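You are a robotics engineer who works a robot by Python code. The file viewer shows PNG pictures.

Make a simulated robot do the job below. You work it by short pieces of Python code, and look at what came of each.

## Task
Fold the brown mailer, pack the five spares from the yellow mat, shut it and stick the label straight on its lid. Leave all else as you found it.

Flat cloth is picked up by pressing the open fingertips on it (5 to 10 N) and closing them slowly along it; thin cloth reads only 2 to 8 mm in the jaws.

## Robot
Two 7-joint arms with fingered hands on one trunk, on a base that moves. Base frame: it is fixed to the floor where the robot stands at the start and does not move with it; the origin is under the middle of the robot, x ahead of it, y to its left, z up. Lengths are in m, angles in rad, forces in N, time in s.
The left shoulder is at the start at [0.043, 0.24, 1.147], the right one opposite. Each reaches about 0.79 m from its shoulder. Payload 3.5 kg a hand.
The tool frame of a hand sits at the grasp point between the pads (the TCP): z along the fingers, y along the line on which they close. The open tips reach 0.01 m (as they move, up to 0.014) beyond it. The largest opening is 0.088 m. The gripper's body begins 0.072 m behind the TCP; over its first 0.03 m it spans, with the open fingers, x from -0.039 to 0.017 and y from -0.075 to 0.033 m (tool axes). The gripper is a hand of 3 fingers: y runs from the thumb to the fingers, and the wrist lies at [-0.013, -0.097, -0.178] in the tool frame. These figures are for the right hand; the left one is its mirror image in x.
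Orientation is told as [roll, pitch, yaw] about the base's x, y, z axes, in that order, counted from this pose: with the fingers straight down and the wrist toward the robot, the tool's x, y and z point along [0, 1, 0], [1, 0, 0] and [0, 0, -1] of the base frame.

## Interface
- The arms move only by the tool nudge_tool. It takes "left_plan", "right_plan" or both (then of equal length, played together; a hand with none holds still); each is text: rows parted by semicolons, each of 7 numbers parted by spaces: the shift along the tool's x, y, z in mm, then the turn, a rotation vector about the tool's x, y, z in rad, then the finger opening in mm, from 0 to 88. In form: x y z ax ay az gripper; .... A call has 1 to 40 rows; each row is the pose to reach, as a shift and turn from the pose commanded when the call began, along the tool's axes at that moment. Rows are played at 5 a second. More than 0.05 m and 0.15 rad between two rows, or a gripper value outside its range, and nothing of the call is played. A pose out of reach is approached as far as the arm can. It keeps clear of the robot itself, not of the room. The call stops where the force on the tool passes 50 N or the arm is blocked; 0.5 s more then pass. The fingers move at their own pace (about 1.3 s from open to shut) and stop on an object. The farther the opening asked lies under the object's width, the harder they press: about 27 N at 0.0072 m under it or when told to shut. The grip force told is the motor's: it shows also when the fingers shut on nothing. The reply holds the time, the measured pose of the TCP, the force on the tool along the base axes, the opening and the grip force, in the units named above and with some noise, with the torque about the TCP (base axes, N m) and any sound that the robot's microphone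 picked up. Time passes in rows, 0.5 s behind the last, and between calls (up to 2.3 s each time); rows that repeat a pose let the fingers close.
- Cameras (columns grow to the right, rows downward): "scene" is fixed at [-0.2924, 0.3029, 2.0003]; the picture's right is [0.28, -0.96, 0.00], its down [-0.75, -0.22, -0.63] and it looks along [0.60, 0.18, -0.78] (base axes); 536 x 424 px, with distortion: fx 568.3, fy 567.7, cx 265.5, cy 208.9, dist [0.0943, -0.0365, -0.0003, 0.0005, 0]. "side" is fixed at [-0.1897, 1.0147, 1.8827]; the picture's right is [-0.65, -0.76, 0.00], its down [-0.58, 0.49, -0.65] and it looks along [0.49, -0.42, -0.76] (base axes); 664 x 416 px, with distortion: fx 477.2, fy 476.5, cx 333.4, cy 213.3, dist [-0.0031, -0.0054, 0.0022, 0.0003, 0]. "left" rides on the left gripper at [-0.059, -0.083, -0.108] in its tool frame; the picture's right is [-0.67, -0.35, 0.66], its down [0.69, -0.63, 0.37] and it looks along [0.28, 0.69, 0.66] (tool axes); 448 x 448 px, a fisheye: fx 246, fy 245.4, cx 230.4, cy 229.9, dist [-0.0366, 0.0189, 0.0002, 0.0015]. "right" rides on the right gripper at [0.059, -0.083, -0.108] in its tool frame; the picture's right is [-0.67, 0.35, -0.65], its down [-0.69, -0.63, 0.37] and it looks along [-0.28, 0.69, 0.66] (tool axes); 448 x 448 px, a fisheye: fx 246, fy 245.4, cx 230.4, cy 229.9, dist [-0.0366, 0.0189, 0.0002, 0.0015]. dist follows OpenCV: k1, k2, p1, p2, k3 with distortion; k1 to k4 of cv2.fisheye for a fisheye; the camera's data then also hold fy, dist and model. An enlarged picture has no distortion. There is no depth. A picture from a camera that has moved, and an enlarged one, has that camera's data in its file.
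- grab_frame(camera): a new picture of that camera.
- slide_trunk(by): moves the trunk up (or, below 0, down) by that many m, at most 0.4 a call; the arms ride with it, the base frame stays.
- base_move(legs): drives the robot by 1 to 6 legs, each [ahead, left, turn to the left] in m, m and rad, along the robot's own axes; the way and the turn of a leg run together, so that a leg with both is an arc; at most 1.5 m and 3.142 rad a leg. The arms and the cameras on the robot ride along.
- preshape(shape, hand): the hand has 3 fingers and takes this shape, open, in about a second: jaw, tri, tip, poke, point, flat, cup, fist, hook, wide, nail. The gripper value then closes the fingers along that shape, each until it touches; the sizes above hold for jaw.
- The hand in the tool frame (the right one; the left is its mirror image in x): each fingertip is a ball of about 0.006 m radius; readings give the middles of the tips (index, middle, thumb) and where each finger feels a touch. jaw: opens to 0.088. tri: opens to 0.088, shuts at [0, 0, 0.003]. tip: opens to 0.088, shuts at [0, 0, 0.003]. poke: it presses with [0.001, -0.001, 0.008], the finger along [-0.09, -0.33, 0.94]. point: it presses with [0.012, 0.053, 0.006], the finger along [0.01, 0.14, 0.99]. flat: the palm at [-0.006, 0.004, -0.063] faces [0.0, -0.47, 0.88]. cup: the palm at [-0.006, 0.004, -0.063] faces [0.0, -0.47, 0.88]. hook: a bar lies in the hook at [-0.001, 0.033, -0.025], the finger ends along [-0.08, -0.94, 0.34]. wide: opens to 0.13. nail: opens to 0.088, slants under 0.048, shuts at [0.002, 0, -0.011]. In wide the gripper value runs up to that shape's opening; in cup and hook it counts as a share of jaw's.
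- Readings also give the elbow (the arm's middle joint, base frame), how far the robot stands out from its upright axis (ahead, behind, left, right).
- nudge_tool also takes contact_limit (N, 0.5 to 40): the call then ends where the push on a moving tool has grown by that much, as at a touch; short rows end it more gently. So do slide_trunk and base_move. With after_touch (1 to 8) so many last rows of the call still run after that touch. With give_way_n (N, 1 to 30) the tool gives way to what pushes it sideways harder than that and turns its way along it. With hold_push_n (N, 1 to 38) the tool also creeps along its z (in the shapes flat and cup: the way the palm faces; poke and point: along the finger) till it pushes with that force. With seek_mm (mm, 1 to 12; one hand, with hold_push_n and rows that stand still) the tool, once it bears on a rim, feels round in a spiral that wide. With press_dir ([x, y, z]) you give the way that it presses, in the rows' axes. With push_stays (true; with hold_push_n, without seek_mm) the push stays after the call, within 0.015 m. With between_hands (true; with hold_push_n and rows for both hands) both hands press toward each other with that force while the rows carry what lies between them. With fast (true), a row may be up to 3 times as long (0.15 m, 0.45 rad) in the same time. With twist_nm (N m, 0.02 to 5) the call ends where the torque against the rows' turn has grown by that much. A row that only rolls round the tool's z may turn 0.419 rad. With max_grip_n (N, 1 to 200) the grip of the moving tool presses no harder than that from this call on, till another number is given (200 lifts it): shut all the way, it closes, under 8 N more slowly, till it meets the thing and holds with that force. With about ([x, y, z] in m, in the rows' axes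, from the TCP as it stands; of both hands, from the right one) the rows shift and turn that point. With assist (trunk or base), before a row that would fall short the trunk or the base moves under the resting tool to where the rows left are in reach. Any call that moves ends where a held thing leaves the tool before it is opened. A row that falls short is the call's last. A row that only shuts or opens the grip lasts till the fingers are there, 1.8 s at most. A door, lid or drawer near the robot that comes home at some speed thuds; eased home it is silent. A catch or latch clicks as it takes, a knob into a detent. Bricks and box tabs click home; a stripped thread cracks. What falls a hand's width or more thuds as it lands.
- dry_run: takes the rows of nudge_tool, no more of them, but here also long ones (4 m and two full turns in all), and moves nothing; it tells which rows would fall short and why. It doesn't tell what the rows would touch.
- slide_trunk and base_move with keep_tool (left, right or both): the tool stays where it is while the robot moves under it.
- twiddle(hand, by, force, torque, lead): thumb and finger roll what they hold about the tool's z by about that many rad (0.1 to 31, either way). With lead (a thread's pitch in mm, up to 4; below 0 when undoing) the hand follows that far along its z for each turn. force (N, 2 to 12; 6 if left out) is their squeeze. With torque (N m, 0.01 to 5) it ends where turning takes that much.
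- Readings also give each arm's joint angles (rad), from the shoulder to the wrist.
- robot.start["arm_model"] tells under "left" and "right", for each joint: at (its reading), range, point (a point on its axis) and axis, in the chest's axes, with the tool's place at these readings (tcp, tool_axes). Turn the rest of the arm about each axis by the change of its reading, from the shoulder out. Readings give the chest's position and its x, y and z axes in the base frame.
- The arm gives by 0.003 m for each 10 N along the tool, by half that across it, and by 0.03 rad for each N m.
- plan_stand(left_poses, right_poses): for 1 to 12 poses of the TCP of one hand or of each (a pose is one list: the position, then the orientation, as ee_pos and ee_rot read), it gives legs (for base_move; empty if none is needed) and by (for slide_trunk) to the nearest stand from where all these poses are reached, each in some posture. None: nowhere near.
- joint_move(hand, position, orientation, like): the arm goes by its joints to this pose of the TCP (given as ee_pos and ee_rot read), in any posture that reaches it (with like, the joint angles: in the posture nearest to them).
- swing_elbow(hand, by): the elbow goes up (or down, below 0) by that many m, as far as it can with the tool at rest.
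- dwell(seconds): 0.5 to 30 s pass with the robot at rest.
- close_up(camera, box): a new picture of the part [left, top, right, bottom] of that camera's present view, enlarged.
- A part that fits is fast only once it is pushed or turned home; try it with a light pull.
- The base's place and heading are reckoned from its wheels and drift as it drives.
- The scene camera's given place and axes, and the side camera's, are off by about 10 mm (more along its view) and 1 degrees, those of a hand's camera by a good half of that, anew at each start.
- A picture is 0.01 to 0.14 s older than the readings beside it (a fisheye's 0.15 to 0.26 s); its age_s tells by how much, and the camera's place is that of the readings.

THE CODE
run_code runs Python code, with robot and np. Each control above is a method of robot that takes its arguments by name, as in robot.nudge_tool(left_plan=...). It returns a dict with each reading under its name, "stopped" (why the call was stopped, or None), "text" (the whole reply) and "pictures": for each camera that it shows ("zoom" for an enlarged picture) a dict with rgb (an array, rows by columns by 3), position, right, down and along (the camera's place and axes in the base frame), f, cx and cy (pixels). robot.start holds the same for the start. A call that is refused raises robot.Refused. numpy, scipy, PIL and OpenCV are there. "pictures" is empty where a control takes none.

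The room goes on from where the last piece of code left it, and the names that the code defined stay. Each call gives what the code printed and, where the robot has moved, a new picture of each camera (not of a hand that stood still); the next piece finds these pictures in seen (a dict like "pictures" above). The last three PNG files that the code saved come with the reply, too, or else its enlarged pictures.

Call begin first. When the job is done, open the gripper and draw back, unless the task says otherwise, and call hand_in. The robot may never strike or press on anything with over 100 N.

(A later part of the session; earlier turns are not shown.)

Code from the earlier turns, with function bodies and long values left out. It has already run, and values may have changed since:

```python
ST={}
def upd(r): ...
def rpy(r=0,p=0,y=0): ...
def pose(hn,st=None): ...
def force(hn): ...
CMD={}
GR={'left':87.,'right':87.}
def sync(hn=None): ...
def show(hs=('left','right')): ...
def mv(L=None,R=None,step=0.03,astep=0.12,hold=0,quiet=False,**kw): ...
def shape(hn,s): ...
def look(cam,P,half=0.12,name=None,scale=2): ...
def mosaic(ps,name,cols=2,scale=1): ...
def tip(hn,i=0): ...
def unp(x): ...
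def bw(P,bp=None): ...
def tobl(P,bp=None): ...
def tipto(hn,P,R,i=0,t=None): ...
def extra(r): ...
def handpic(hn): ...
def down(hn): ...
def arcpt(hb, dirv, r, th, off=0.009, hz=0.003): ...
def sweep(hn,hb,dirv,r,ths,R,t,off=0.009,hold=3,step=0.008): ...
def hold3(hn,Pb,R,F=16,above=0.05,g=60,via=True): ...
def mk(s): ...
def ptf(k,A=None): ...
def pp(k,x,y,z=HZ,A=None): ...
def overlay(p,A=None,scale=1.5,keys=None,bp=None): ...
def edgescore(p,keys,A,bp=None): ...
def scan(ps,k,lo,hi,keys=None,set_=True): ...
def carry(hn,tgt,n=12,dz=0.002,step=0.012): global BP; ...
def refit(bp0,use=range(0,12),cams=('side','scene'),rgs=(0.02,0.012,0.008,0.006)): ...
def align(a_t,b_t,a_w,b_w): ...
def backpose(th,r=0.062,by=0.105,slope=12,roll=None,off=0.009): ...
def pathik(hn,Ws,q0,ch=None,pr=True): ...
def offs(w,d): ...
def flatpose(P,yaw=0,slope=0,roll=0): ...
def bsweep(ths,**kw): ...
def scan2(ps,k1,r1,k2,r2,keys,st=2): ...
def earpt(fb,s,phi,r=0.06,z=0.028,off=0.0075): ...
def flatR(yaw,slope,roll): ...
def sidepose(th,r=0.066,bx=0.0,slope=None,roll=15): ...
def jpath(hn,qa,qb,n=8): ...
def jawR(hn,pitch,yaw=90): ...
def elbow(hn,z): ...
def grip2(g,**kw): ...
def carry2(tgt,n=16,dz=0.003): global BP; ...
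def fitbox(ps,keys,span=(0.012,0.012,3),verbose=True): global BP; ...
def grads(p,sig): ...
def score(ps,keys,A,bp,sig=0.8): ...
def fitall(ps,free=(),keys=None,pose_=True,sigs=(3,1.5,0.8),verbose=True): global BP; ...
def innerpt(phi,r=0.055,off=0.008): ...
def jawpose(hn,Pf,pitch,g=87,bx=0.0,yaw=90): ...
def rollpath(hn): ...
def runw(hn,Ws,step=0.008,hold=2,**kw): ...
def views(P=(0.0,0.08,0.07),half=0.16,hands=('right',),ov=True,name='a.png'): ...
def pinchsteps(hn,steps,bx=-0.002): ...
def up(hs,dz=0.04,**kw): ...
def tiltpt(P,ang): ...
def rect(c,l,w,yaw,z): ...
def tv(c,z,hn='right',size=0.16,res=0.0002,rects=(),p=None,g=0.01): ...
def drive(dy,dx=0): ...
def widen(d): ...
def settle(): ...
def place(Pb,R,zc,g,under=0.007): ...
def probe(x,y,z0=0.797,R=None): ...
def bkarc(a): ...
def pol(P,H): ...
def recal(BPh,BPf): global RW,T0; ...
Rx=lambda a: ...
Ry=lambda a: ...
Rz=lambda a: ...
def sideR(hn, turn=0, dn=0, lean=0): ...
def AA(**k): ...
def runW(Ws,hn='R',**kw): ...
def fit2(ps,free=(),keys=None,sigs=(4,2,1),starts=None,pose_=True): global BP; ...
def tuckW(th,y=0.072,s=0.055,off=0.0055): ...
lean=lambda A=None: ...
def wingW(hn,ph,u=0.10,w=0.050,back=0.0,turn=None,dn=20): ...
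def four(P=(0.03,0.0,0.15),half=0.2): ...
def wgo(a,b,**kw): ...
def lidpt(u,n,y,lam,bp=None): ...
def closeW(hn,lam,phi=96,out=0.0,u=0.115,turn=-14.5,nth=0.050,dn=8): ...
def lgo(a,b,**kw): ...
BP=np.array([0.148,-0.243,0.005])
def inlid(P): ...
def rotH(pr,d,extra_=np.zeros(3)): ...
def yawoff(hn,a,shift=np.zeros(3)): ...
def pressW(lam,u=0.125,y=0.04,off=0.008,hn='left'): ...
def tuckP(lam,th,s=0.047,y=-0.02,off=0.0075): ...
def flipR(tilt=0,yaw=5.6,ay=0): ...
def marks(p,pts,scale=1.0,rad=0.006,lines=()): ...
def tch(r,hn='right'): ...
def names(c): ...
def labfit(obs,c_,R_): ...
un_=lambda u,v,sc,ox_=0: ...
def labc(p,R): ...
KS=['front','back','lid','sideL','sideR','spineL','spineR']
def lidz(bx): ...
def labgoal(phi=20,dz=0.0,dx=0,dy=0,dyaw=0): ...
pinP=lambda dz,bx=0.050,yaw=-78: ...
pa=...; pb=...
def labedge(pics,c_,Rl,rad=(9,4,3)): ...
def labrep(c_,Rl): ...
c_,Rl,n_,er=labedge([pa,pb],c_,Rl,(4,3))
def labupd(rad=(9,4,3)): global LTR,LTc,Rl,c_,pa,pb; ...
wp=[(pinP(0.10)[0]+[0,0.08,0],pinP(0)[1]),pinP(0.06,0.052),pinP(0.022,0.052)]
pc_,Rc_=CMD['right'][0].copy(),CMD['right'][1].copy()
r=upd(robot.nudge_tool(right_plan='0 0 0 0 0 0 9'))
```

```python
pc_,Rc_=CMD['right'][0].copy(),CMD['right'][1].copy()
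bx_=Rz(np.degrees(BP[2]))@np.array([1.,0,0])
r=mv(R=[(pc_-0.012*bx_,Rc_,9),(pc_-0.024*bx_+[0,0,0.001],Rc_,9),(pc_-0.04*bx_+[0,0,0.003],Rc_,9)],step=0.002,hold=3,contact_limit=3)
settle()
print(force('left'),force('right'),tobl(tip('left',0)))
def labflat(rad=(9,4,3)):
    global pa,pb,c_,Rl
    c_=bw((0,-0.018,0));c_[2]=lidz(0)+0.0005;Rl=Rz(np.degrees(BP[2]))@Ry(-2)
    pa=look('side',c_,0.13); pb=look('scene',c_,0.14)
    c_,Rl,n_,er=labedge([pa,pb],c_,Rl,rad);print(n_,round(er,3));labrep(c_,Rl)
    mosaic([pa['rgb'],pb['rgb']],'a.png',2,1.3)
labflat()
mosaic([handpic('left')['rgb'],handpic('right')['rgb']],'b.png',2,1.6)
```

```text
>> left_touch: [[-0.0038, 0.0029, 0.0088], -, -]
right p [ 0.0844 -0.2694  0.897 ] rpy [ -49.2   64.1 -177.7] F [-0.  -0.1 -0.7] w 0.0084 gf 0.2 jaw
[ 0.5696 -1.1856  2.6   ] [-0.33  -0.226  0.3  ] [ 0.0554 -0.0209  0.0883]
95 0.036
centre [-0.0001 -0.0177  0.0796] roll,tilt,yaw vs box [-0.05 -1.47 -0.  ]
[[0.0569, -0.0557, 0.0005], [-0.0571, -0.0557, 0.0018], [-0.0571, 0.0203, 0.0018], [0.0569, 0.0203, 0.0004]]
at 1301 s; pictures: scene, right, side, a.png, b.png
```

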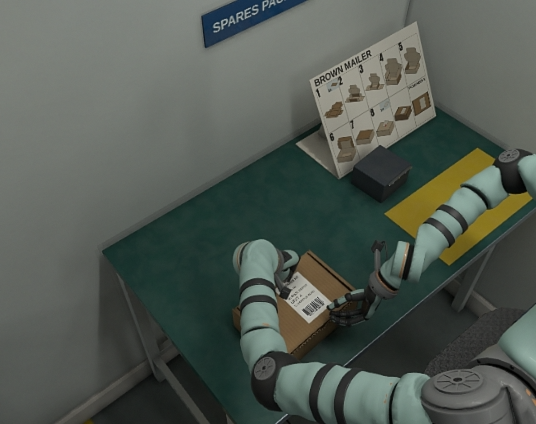

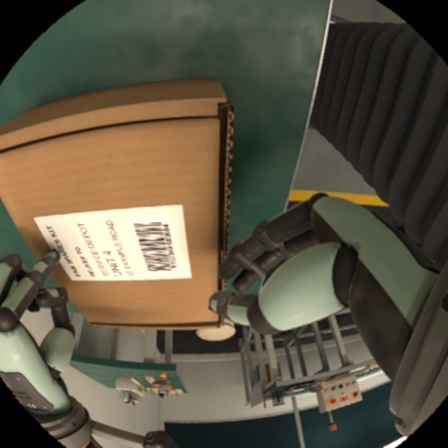

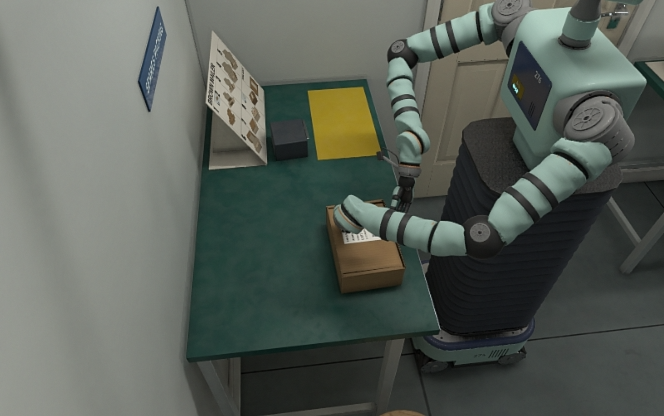

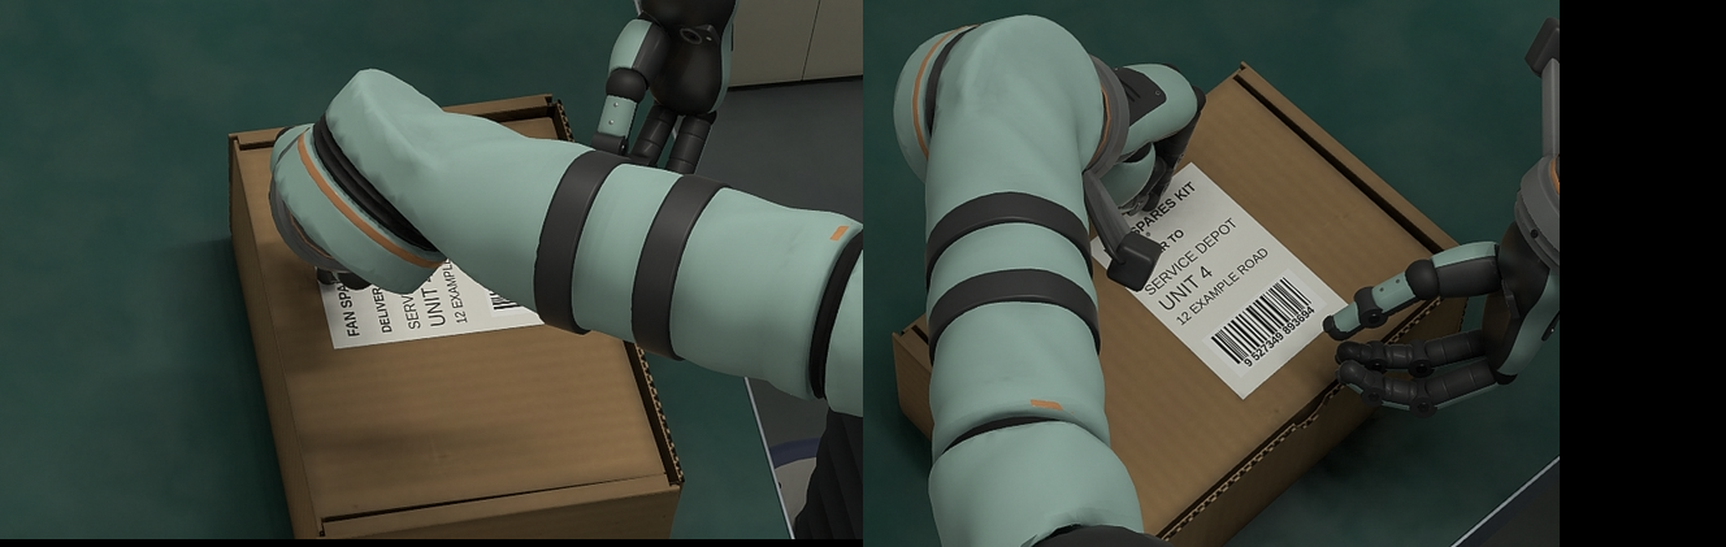

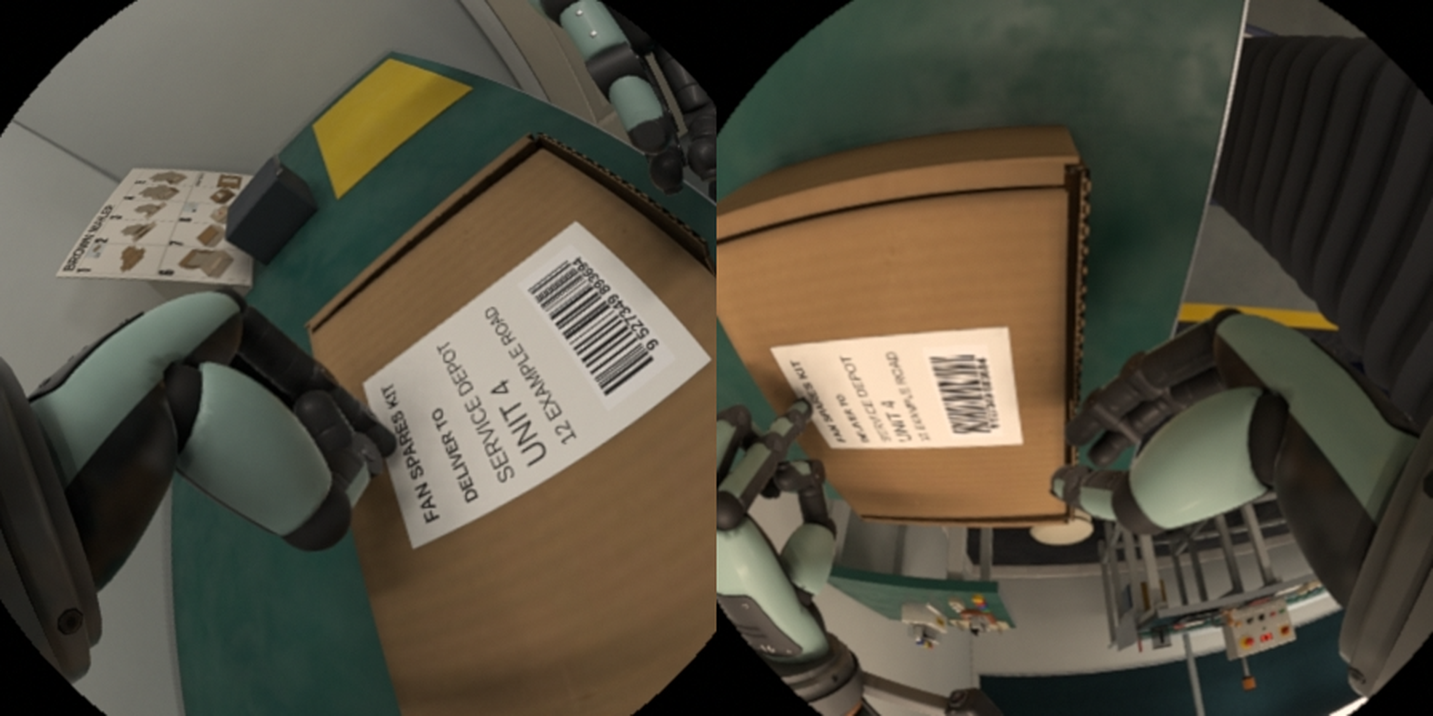

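```python
pc_,Rc_=CMD['right'][0].copy(),CMD['right'][1].copy()
r=mv(R=[(pc_+[-0.02,-0.02,0.03],Rc_,9),(np.array([0.05,-0.45,0.98]),Rz(-25)@Rc_,30)],step=0.02)
sync('left')
up(['left'],0.015,step=0.004)
labP=lambda bx,by,dz: tipto('left',np.r_[bw((bx,by,0))[:2],lidz(bx)+dz],rpy(0,0,-75),t=[-0.001,0.001,0.002])
def presslab(bx,by,F=8):
    mv(L=[labP(bx,by,0.020),labP(bx,by,0.012)],step=0.01,quiet=True)
    r=mv(L=[labP(bx,by,0.004)],step=0.001,contact_limit=2.5,quiet=True)
    r=upd(robot.nudge_tool(left_plan=';'.join(['0 0 0 0 0 0 0']*10),hold_push_n=F,press_dir=[0,0,1]));sync('left')
    print((bx,round(by,3)),tobl(tip('left',0)).round(4),np.round(force('left'),1),r['stopped'],[l for l in r['text'].split('\n') if 'heard' in l or 'leant' in l])
    up(['left'],0.013,step=0.004)
presslab(0.002,-0.018,10)
labflat((6,3))
```

```text
>> left_touch: [[-0.0038, 0.002, 0.0088], -, -]
right p [ 0.0495 -0.4506  0.9802] rpy [-48.9  64.  157.2] F [0.1 0.2 0.7] w 0.0289 gf 0.1 jaw
  >> left_touch: [[-0.0046, 0.0041, 0.0096], -, -] | stopped in row 6 (left hand): the force on the tool changed by as much as was asked; the commanded pose now lies on the row's line, as far along as the tool got
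(0.002, -0.018) [ 0.0014 -0.0158  0.0849] [-0.3 -0.7  9.4] None []
114 0.047
centre [-0.     -0.0177  0.0795] roll,tilt,yaw vs box [ 0.03 -1.73  0.05]
[[0.057, -0.0557, 0.0006], [-0.057, -0.0558, 0.0014], [-0.057, 0.0202, 0.0015], [0.0569, 0.0203, 0.0007]]
at 1311 s; pictures: scene, right, left, side, a.png
```

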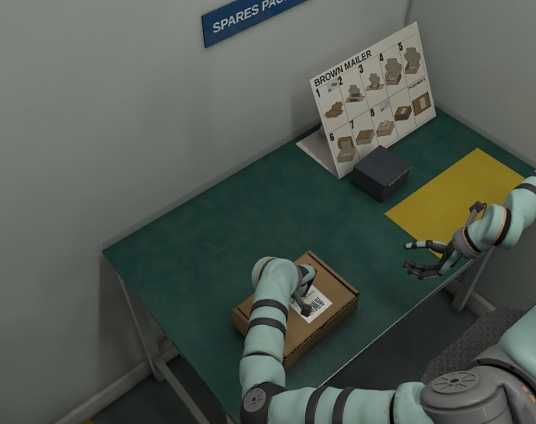

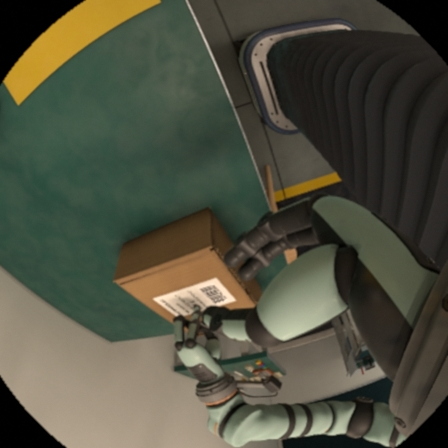

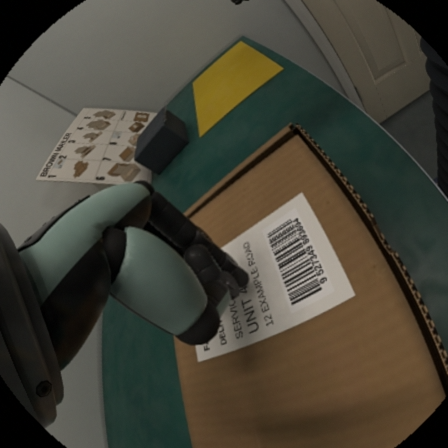

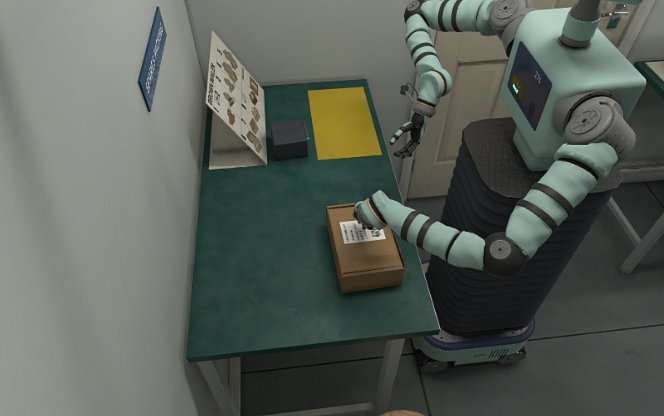

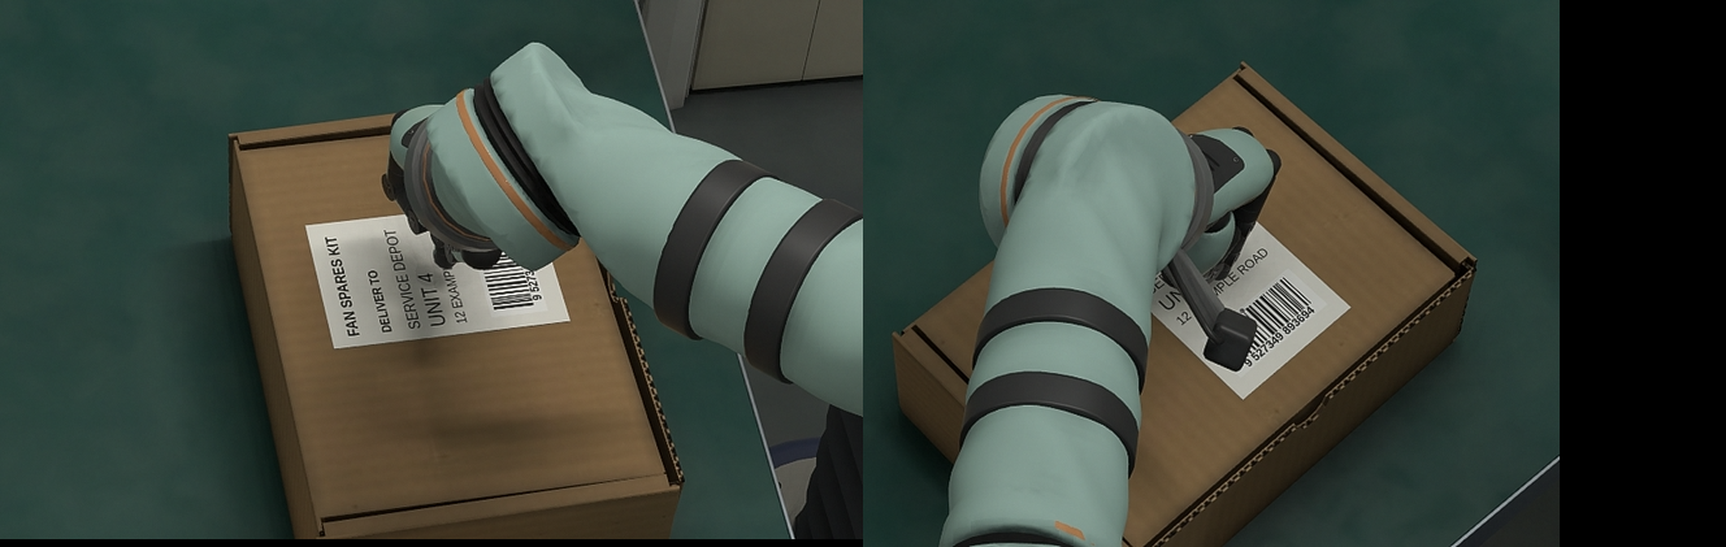

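```python
for bx,dy_ in [(0.045,0),(0.045,-0.026),(0.002,-0.026),(-0.041,-0.026),(-0.041,0),(-0.041,0.026),(0.002,0.026),(0.045,0.026)]:
    presslab(bx,-0.018+dy_,8)
labflat((6,3))
```

```text
>> left_touch: [[-0.004, 0.0031, 0.0105], -, -] | stopped in row 7 (left hand): the force on the tool changed by as much as was asked; the commanded pose now lies on the row's line, as far along as the tool got
(0.045, -0.018) [ 0.0409 -0.0076  0.0877] [ 0.2 -1.5  2. ] None []
  >> stopped in row 7 (left hand): the force on the tool changed by as much as was asked; the commanded pose now lies on the row's line, as far along as the tool got
(0.045, -0.044) [ 0.0442 -0.0427  0.0864] [-1.1  2.3 10.1] None []
  >> left_touch: [[-0.004, 0.0048, 0.0088], -, -] | stopped in row 8 (left hand): the force on the tool changed by as much as was asked; the commanded pose now lies on the row's line, as far along as the tool got
(0.002, -0.044) [ 0.0024 -0.0423  0.0856] [ 1.  -0.6  7.7] None []
  >> left_touch: [[-0.0039, 0.0045, 0.0088], -, -] | stopped in row 6 (left hand): the force on the tool changed by as much as was asked; the commanded pose now lies on the row's line, as far along as the tool got
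(-0.041, -0.044) [-0.0411 -0.0441  0.0835] [ 0.3 -0.8  8.3] None []
  >> left_touch: [[-0.0034, 0.0028, 0.0085], -, -] | stopped in row 7 (left hand): the force on the tool changed by as much as was asked; the commanded pose now lies on the row's line, as far along as the tool got
(-0.041, -0.018) [-0.0444 -0.0146  0.0847] [ 0.3 -1.1  5. ] None []
  >> left_touch: [[-0.0032, 0.0028, 0.0089], -, -] | stopped in row 7 (left hand): the force on the tool changed by as much as was asked; the commanded pose now lies on the row's line, as far along as the tool got
(-0.041, 0.008) [-0.0425  0.0108  0.0836] [ 1.  -1.7  6.9] None []
  >> left_touch: [[-0.0039, 0.0017, 0.0085], -, -] | stopped in row 4 (left hand): the force on the tool changed by as much as was asked; the commanded pose now lies on the row's line, as far along as the tool got
(0.002, 0.008) [0.0008 0.0082 0.0853] [-0.1  1.7  8.3] None []
  >> left_touch: [[-0.0038, 0.0005, 0.0081], -, -] | stopped in row 8 (left hand): the force on the tool changed by as much as was asked; the commanded pose now lies on the row's line, as far along as the tool got
(0.045, 0.008) [0.044  0.0087 0.0861] [-0.8  2.7  9.2] None []
106 0.034
centre [-0.0001 -0.0177  0.0795] roll,tilt,yaw vs box [-0.07 -1.5  -0.08]
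[[0.0568, -0.0558, 0.0005], [-0.0571, -0.0556, 0.0018], [-0.057, 0.0204, 0.0017], [0.0569, 0.0202, 0.0004]]
at 1367 s; pictures: scene, left, side, a.png
```

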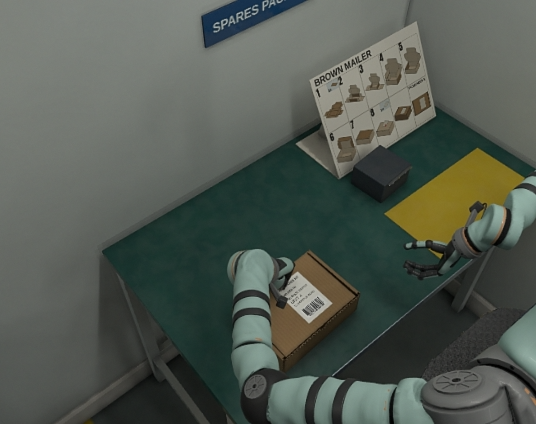

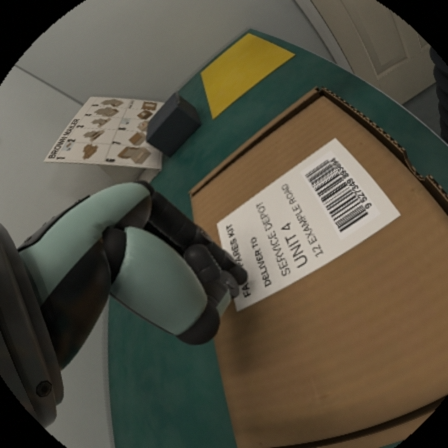

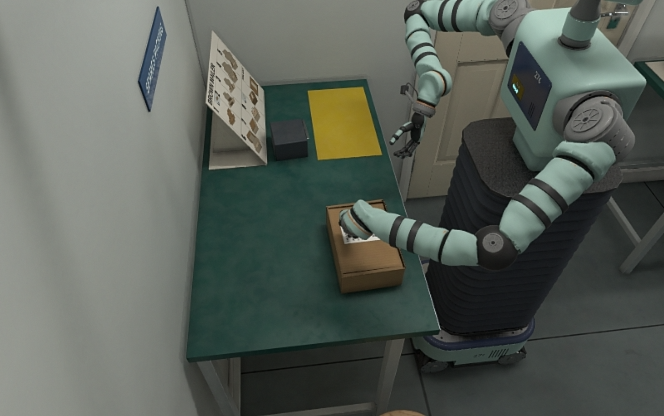

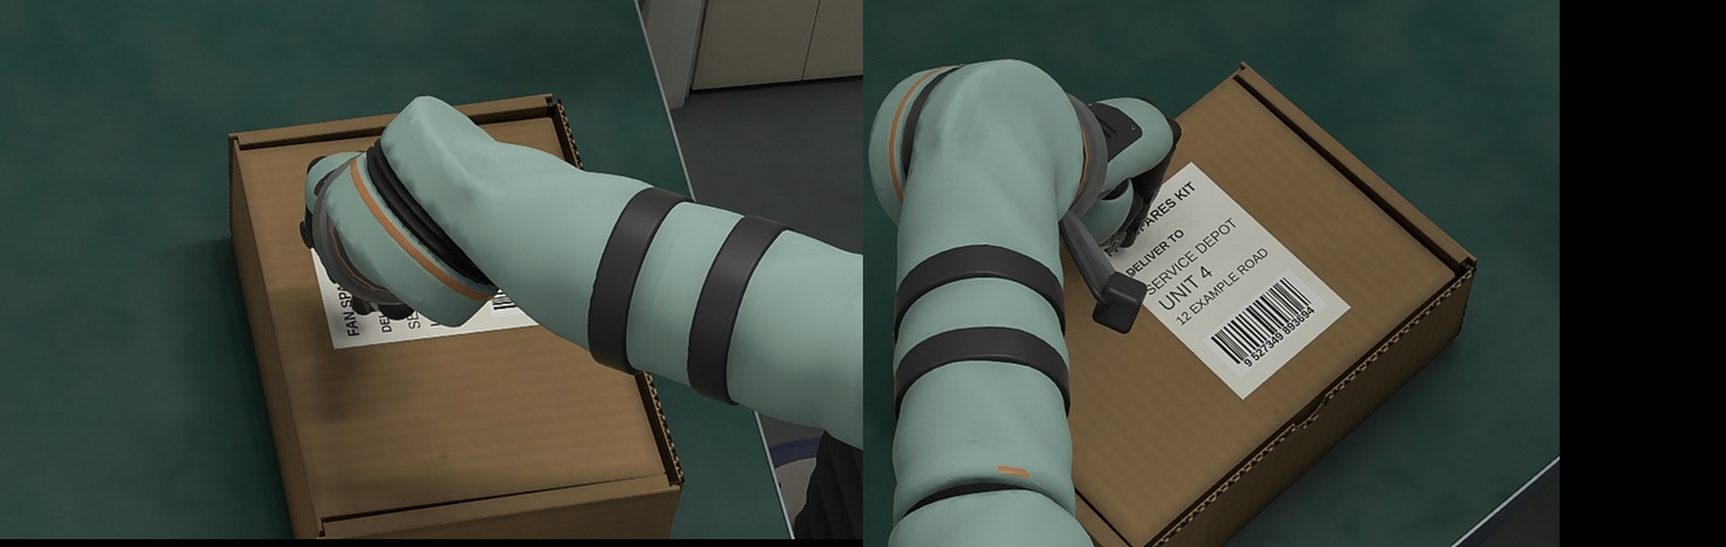

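```python
mv(L=[labP(0.043,-0.018,0.020),labP(0.043,-0.018,0.012)],step=0.01,quiet=True)
r=mv(L=[labP(0.043,-0.018,0.004)],step=0.001,contact_limit=3,quiet=True)
for i in range(4):
    pc_,Rc_=CMD['left'][0].copy(),CMD['left'][1].copy()
    r=mv(L=[(pc_+[0,0,-0.001],Rc_)],step=0.001,hold=4,quiet=True);print(tobl(tip('left',0)).round(4),np.round(force('left'),1))
    if force('left')[2]>6: break
pc_,Rc_=CMD['left'][0].copy(),CMD['left'][1].copy()
t0_=tip('left',0)
for k in (0.002,0.004,0.006):
    r=mv(L=[(pc_+[0,-k,0],Rc_)],step=0.001,hold=2,quiet=True);print(k,(tip('left',0)-t0_).round(4),np.round(force('left'),1))
up(['left'],0.03,step=0.004)
r=mv(L=[(np.array([0.08,-0.05,1.02]),rpy(0,0,-65))])
ps=[look('side',bw((0,0,0.07)),0.17),look('scene',bw((0,0,0.07)),0.17)]
fit2(ps,('lid',),keys=KS)
labflat((9,5,3))
```

```text
>> left_touch: [[-0.0042, 0.0031, 0.0087], -, -] | stopped in row 8 (left hand): the force on the tool changed by as much as was asked; the commanded pose now lies on the row's line, as far along as the tool got
[ 0.0403 -0.0167  0.087 ] [-0.5  0.7  3.4]
[ 0.0404 -0.0158  0.0858] [-0.6  0.2  4.6]
[ 0.0414 -0.0174  0.0871] [-1.3  0.5  8.2]
0.002 [-0.0002 -0.0004 -0.0006] [0.4 2.8 8.1]
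0.004 [-0.0003 -0.0011 -0.0018] [-0.9  3.5  8.3]
0.006 [ 0.0002 -0.0051 -0.0003] [-0.4  3.1  9.4]
left p [ 0.0805 -0.049   1.018 ] rpy [  0.3  -0.2 -65. ] F [-0.3  0.2 -0.1] w 0.0 gf 0.0 poke
box [ 0.1645 -0.2424] 3.2 {'lid': 91.7} score 17656.43
192 0.055
centre [-0.0004 -0.0177  0.0793] roll,tilt,yaw vs box [ 0.1  -1.71 -0.13]
[[0.0565, -0.0558, 0.0005], [-0.0575, -0.0555, 0.0019], [-0.0573, 0.0205, 0.002], [0.0566, 0.0202, 0.0007]]
at 1381 s; pictures: scene, left, side, a.png
```

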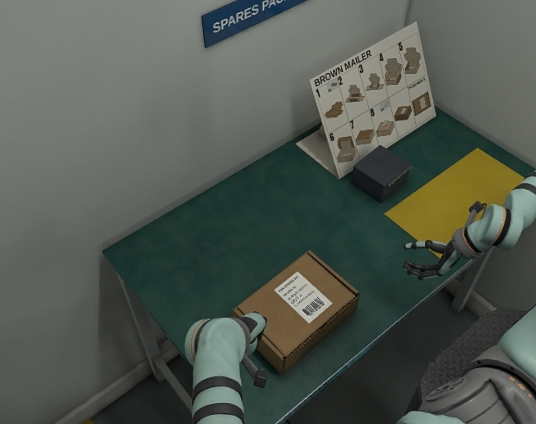

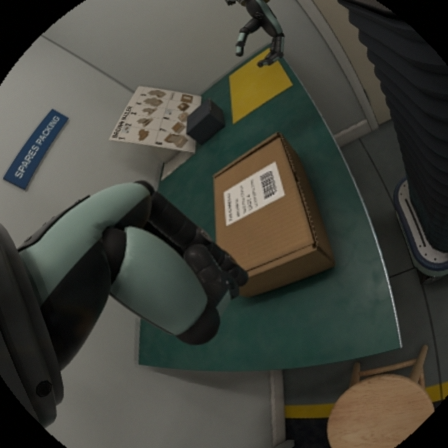

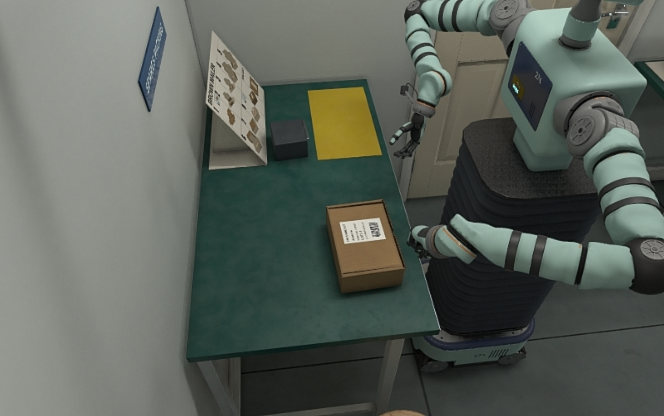

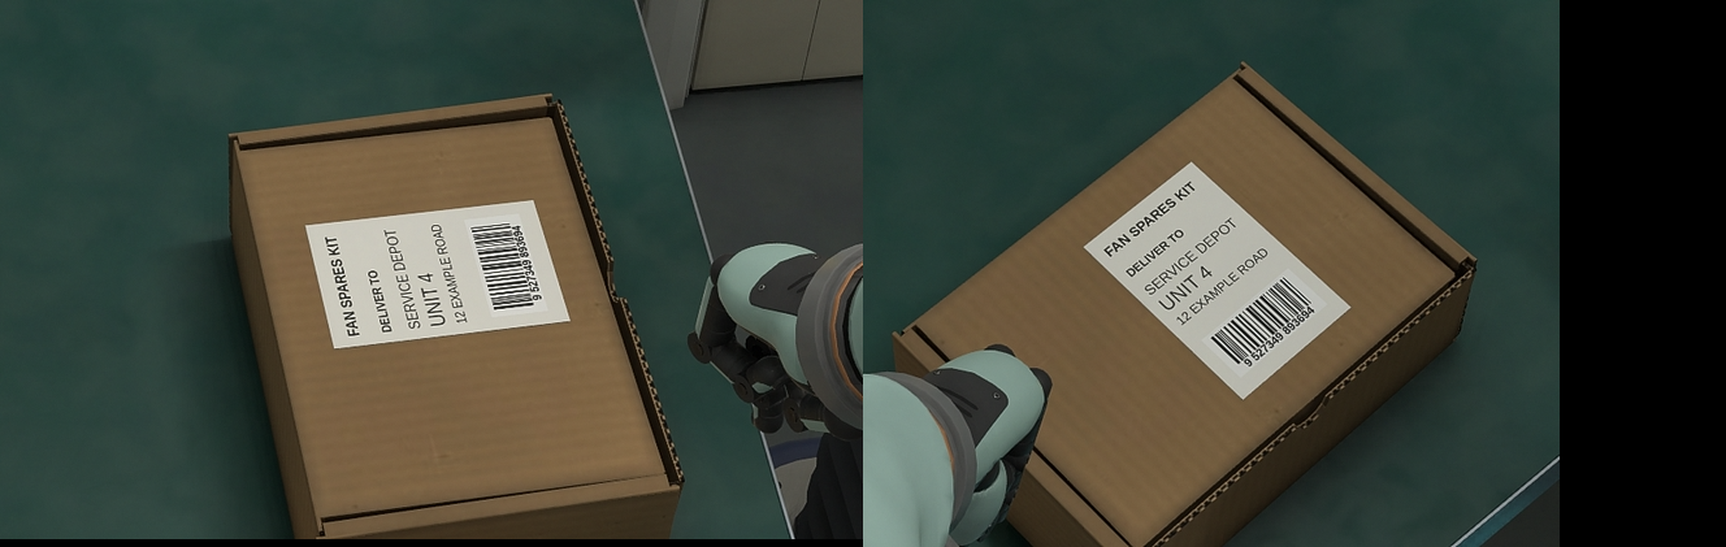

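```python
r=mv(L=[(np.array([0.02,0.0,1.06]),rpy(0,0,-55))],R=[(np.array([0.0,-0.55,1.04]),pose('right')[1],30)])
shape('left','jaw')
upd(robot.nudge_tool(left_plan='0 0 0 0 0 0 80',right_plan='0 0 0 0 0 0 80',max_grip_n=200));GR['left']=GR['right']=80
upd(robot.dwell(seconds=20));sync();show()
ps=[look('side',bw((0,0,0.05)),0.16),look('scene',bw((0,0,0.05)),0.17)]
fit2(ps,('lid','front','back'),keys=KS);print(lean())
labflat((6,3))
mosaic([p['rgb'] for p in ps],'a.png',2,1.4)
st=robot.start['pictures'];nw={k:robot.grab_frame(camera=k)['pictures'][k] for k in('scene','side')}
mosaic([st['side']['rgb'],nw['side']['rgb'],st['scene']['rgb'],nw['scene']['rgb']],'b.png',2,1.3)
```

```text
>> right hand out of reach, approached as far as the arm can: row 2 (row 2: joint 4 at its end (1 is at the shoulder); short by 0.008 m and 0.0 rad)
left p [ 0.0548 -0.0274  1.0329] rpy [  0.2  -0.3 -60.9] F [ 0.8 -0.2 -0.8] w 0.0 gf 0.0 poke
right p [ 0.0312 -0.4844  1.0019] rpy [-48.6  64.2 157.4] F [0.5 0.6 0. ] w 0.029 gf 0.1 jaw
Traceback (most recent call last):
  File "code206", line 1, in <module>
    r=mv(L=[(np.array([0.02,0.0,1.06]),rpy(0,0,-55))],R=[(np.array([0.0,-0.55,1.04]),pose('right')[1],30)])
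RuntimeError: short
at 1384 s; pictures: scene, right, left, side
```

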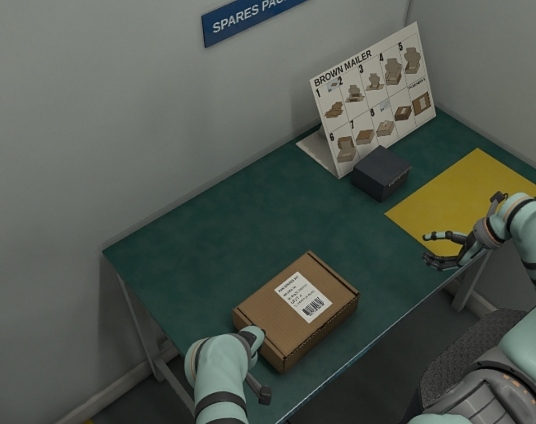

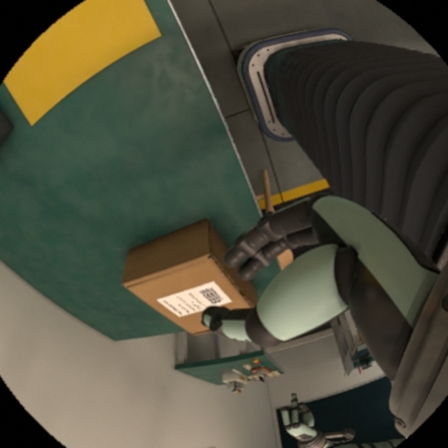

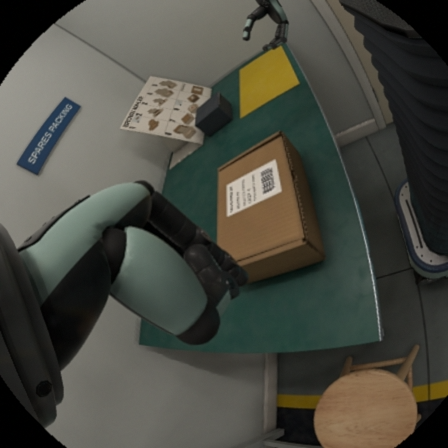

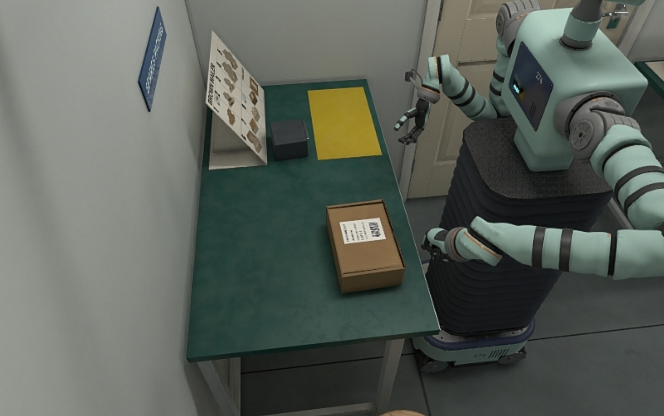

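```python
sync()
shape('left','jaw')
r=upd(robot.nudge_tool(left_plan='0 0 0 0 0 0 80',right_plan='0 0 0 0 0 0 80',max_grip_n=200));extra(r);GR['left']=GR['right']=80
drive(0,-0.05)
upd(robot.dwell(seconds=20));sync();show()
ps=[look('side',bw((0,0,0.05)),0.16),look('scene',bw((0,0,0.05)),0.17)]
fit2(ps,('lid','front','back'),keys=KS);print(lean())
labflat((6,3))
mosaic([p['rgb'] for p in ps],'a.png',2,1.4)
st_=robot.start['pictures'];nw={k:robot.grab_frame(camera=k)['pictures'][k] for k in('scene','side')}
mosaic([st_['side']['rgb'],nw['side']['rgb'],st_['scene']['rgb'],nw['scene']['rgb']],'b.png',2,1.3)
```

```text
left p [ 0.0065 -0.0276  1.034 ] rpy [  0.2   0.  -61. ] F [0.1 0.1 0.6] w 0.0791 gf 0.0 jaw
right p [-0.017  -0.485   1.0004] rpy [-48.6  64.2 157.3] F [-0.2 -0.1  0. ] w 0.0804 gf 0.1 jaw
box [ 0.1649 -0.242 ] 3.23 {'lid': 90.1, 'front': 90.3, 'back': 91.8} score 19252.63
91.94123369688401
192 0.055
centre [-0.0009 -0.018   0.0793] roll,tilt,yaw vs box [ 0.09 -1.71 -0.15]
[[0.0559, -0.0562, 0.0004], [-0.058, -0.0559, 0.0008], [-0.0578, 0.0201, 0.001], [0.0561, 0.0198, 0.0005]]
at 1408 s; pictures: scene, right, left, side, a.png, b.png
```

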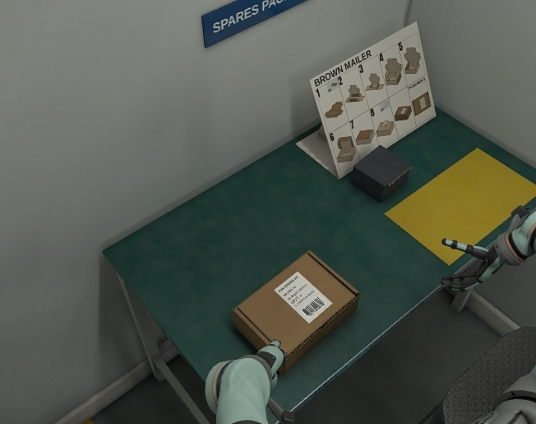

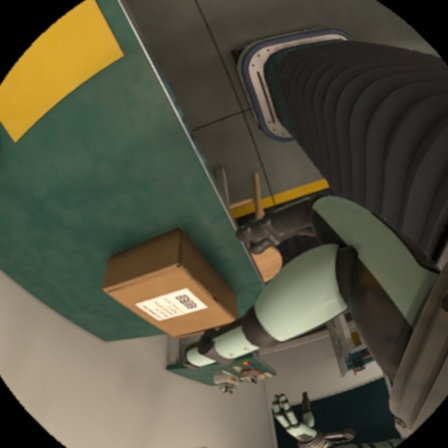

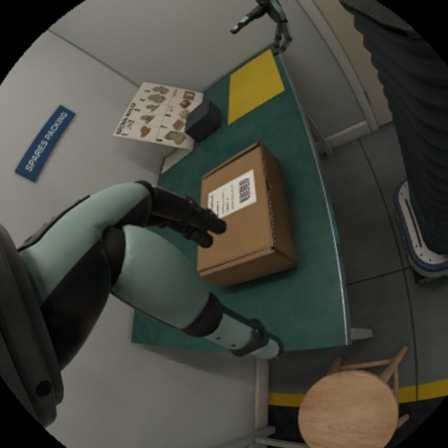

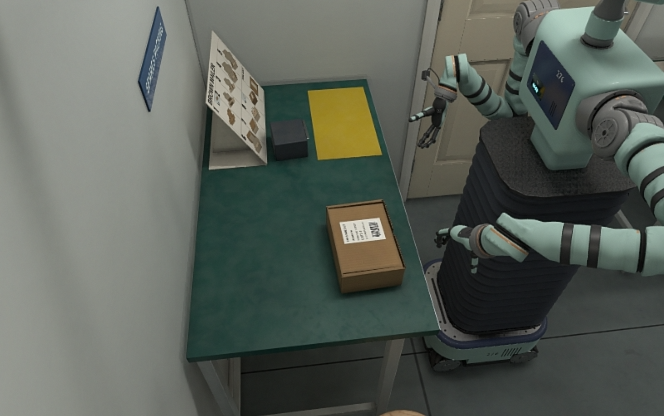

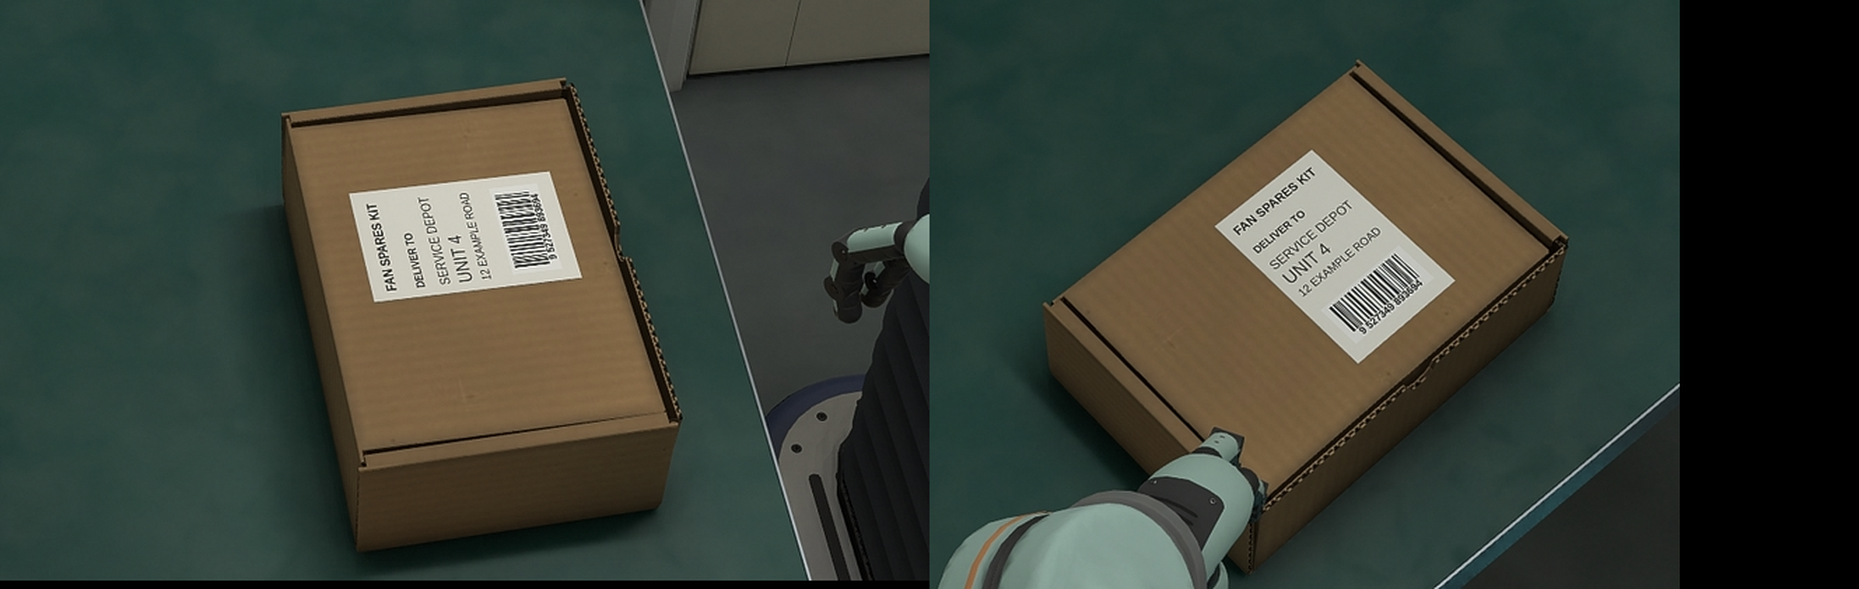

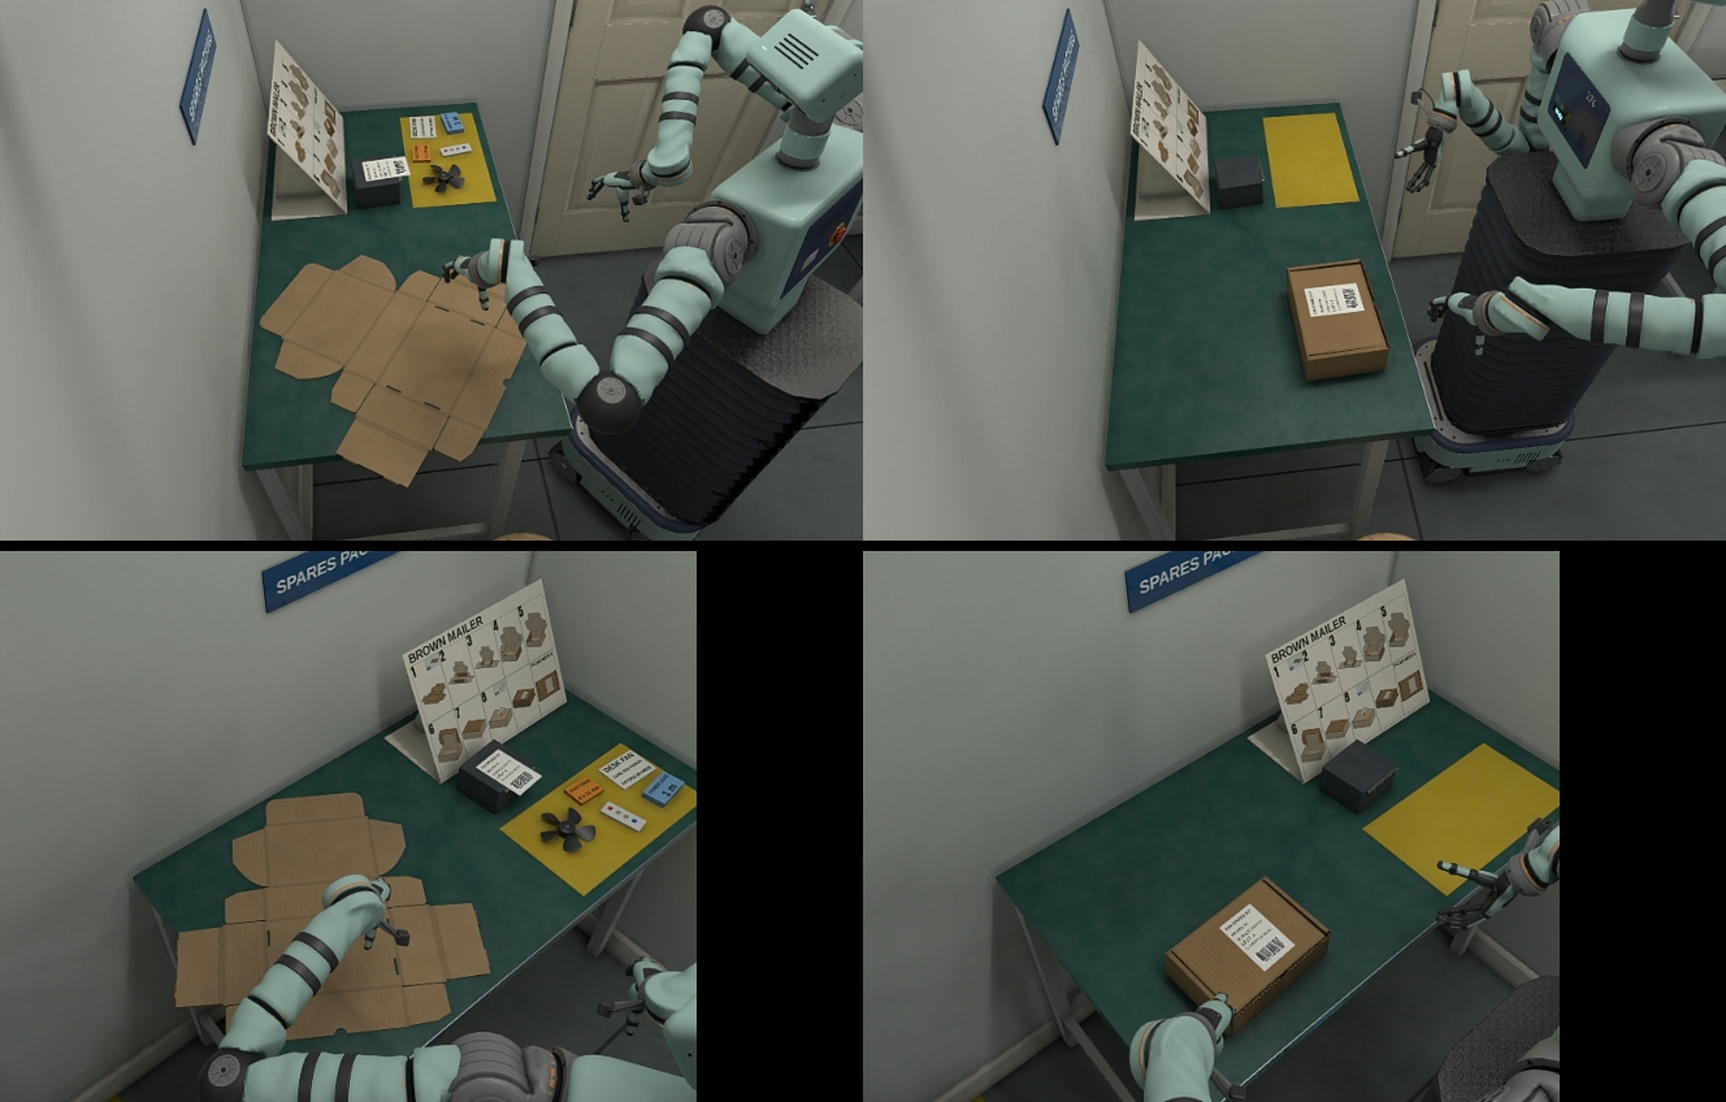

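Request:
hand_in()

```text
Handed in.
```

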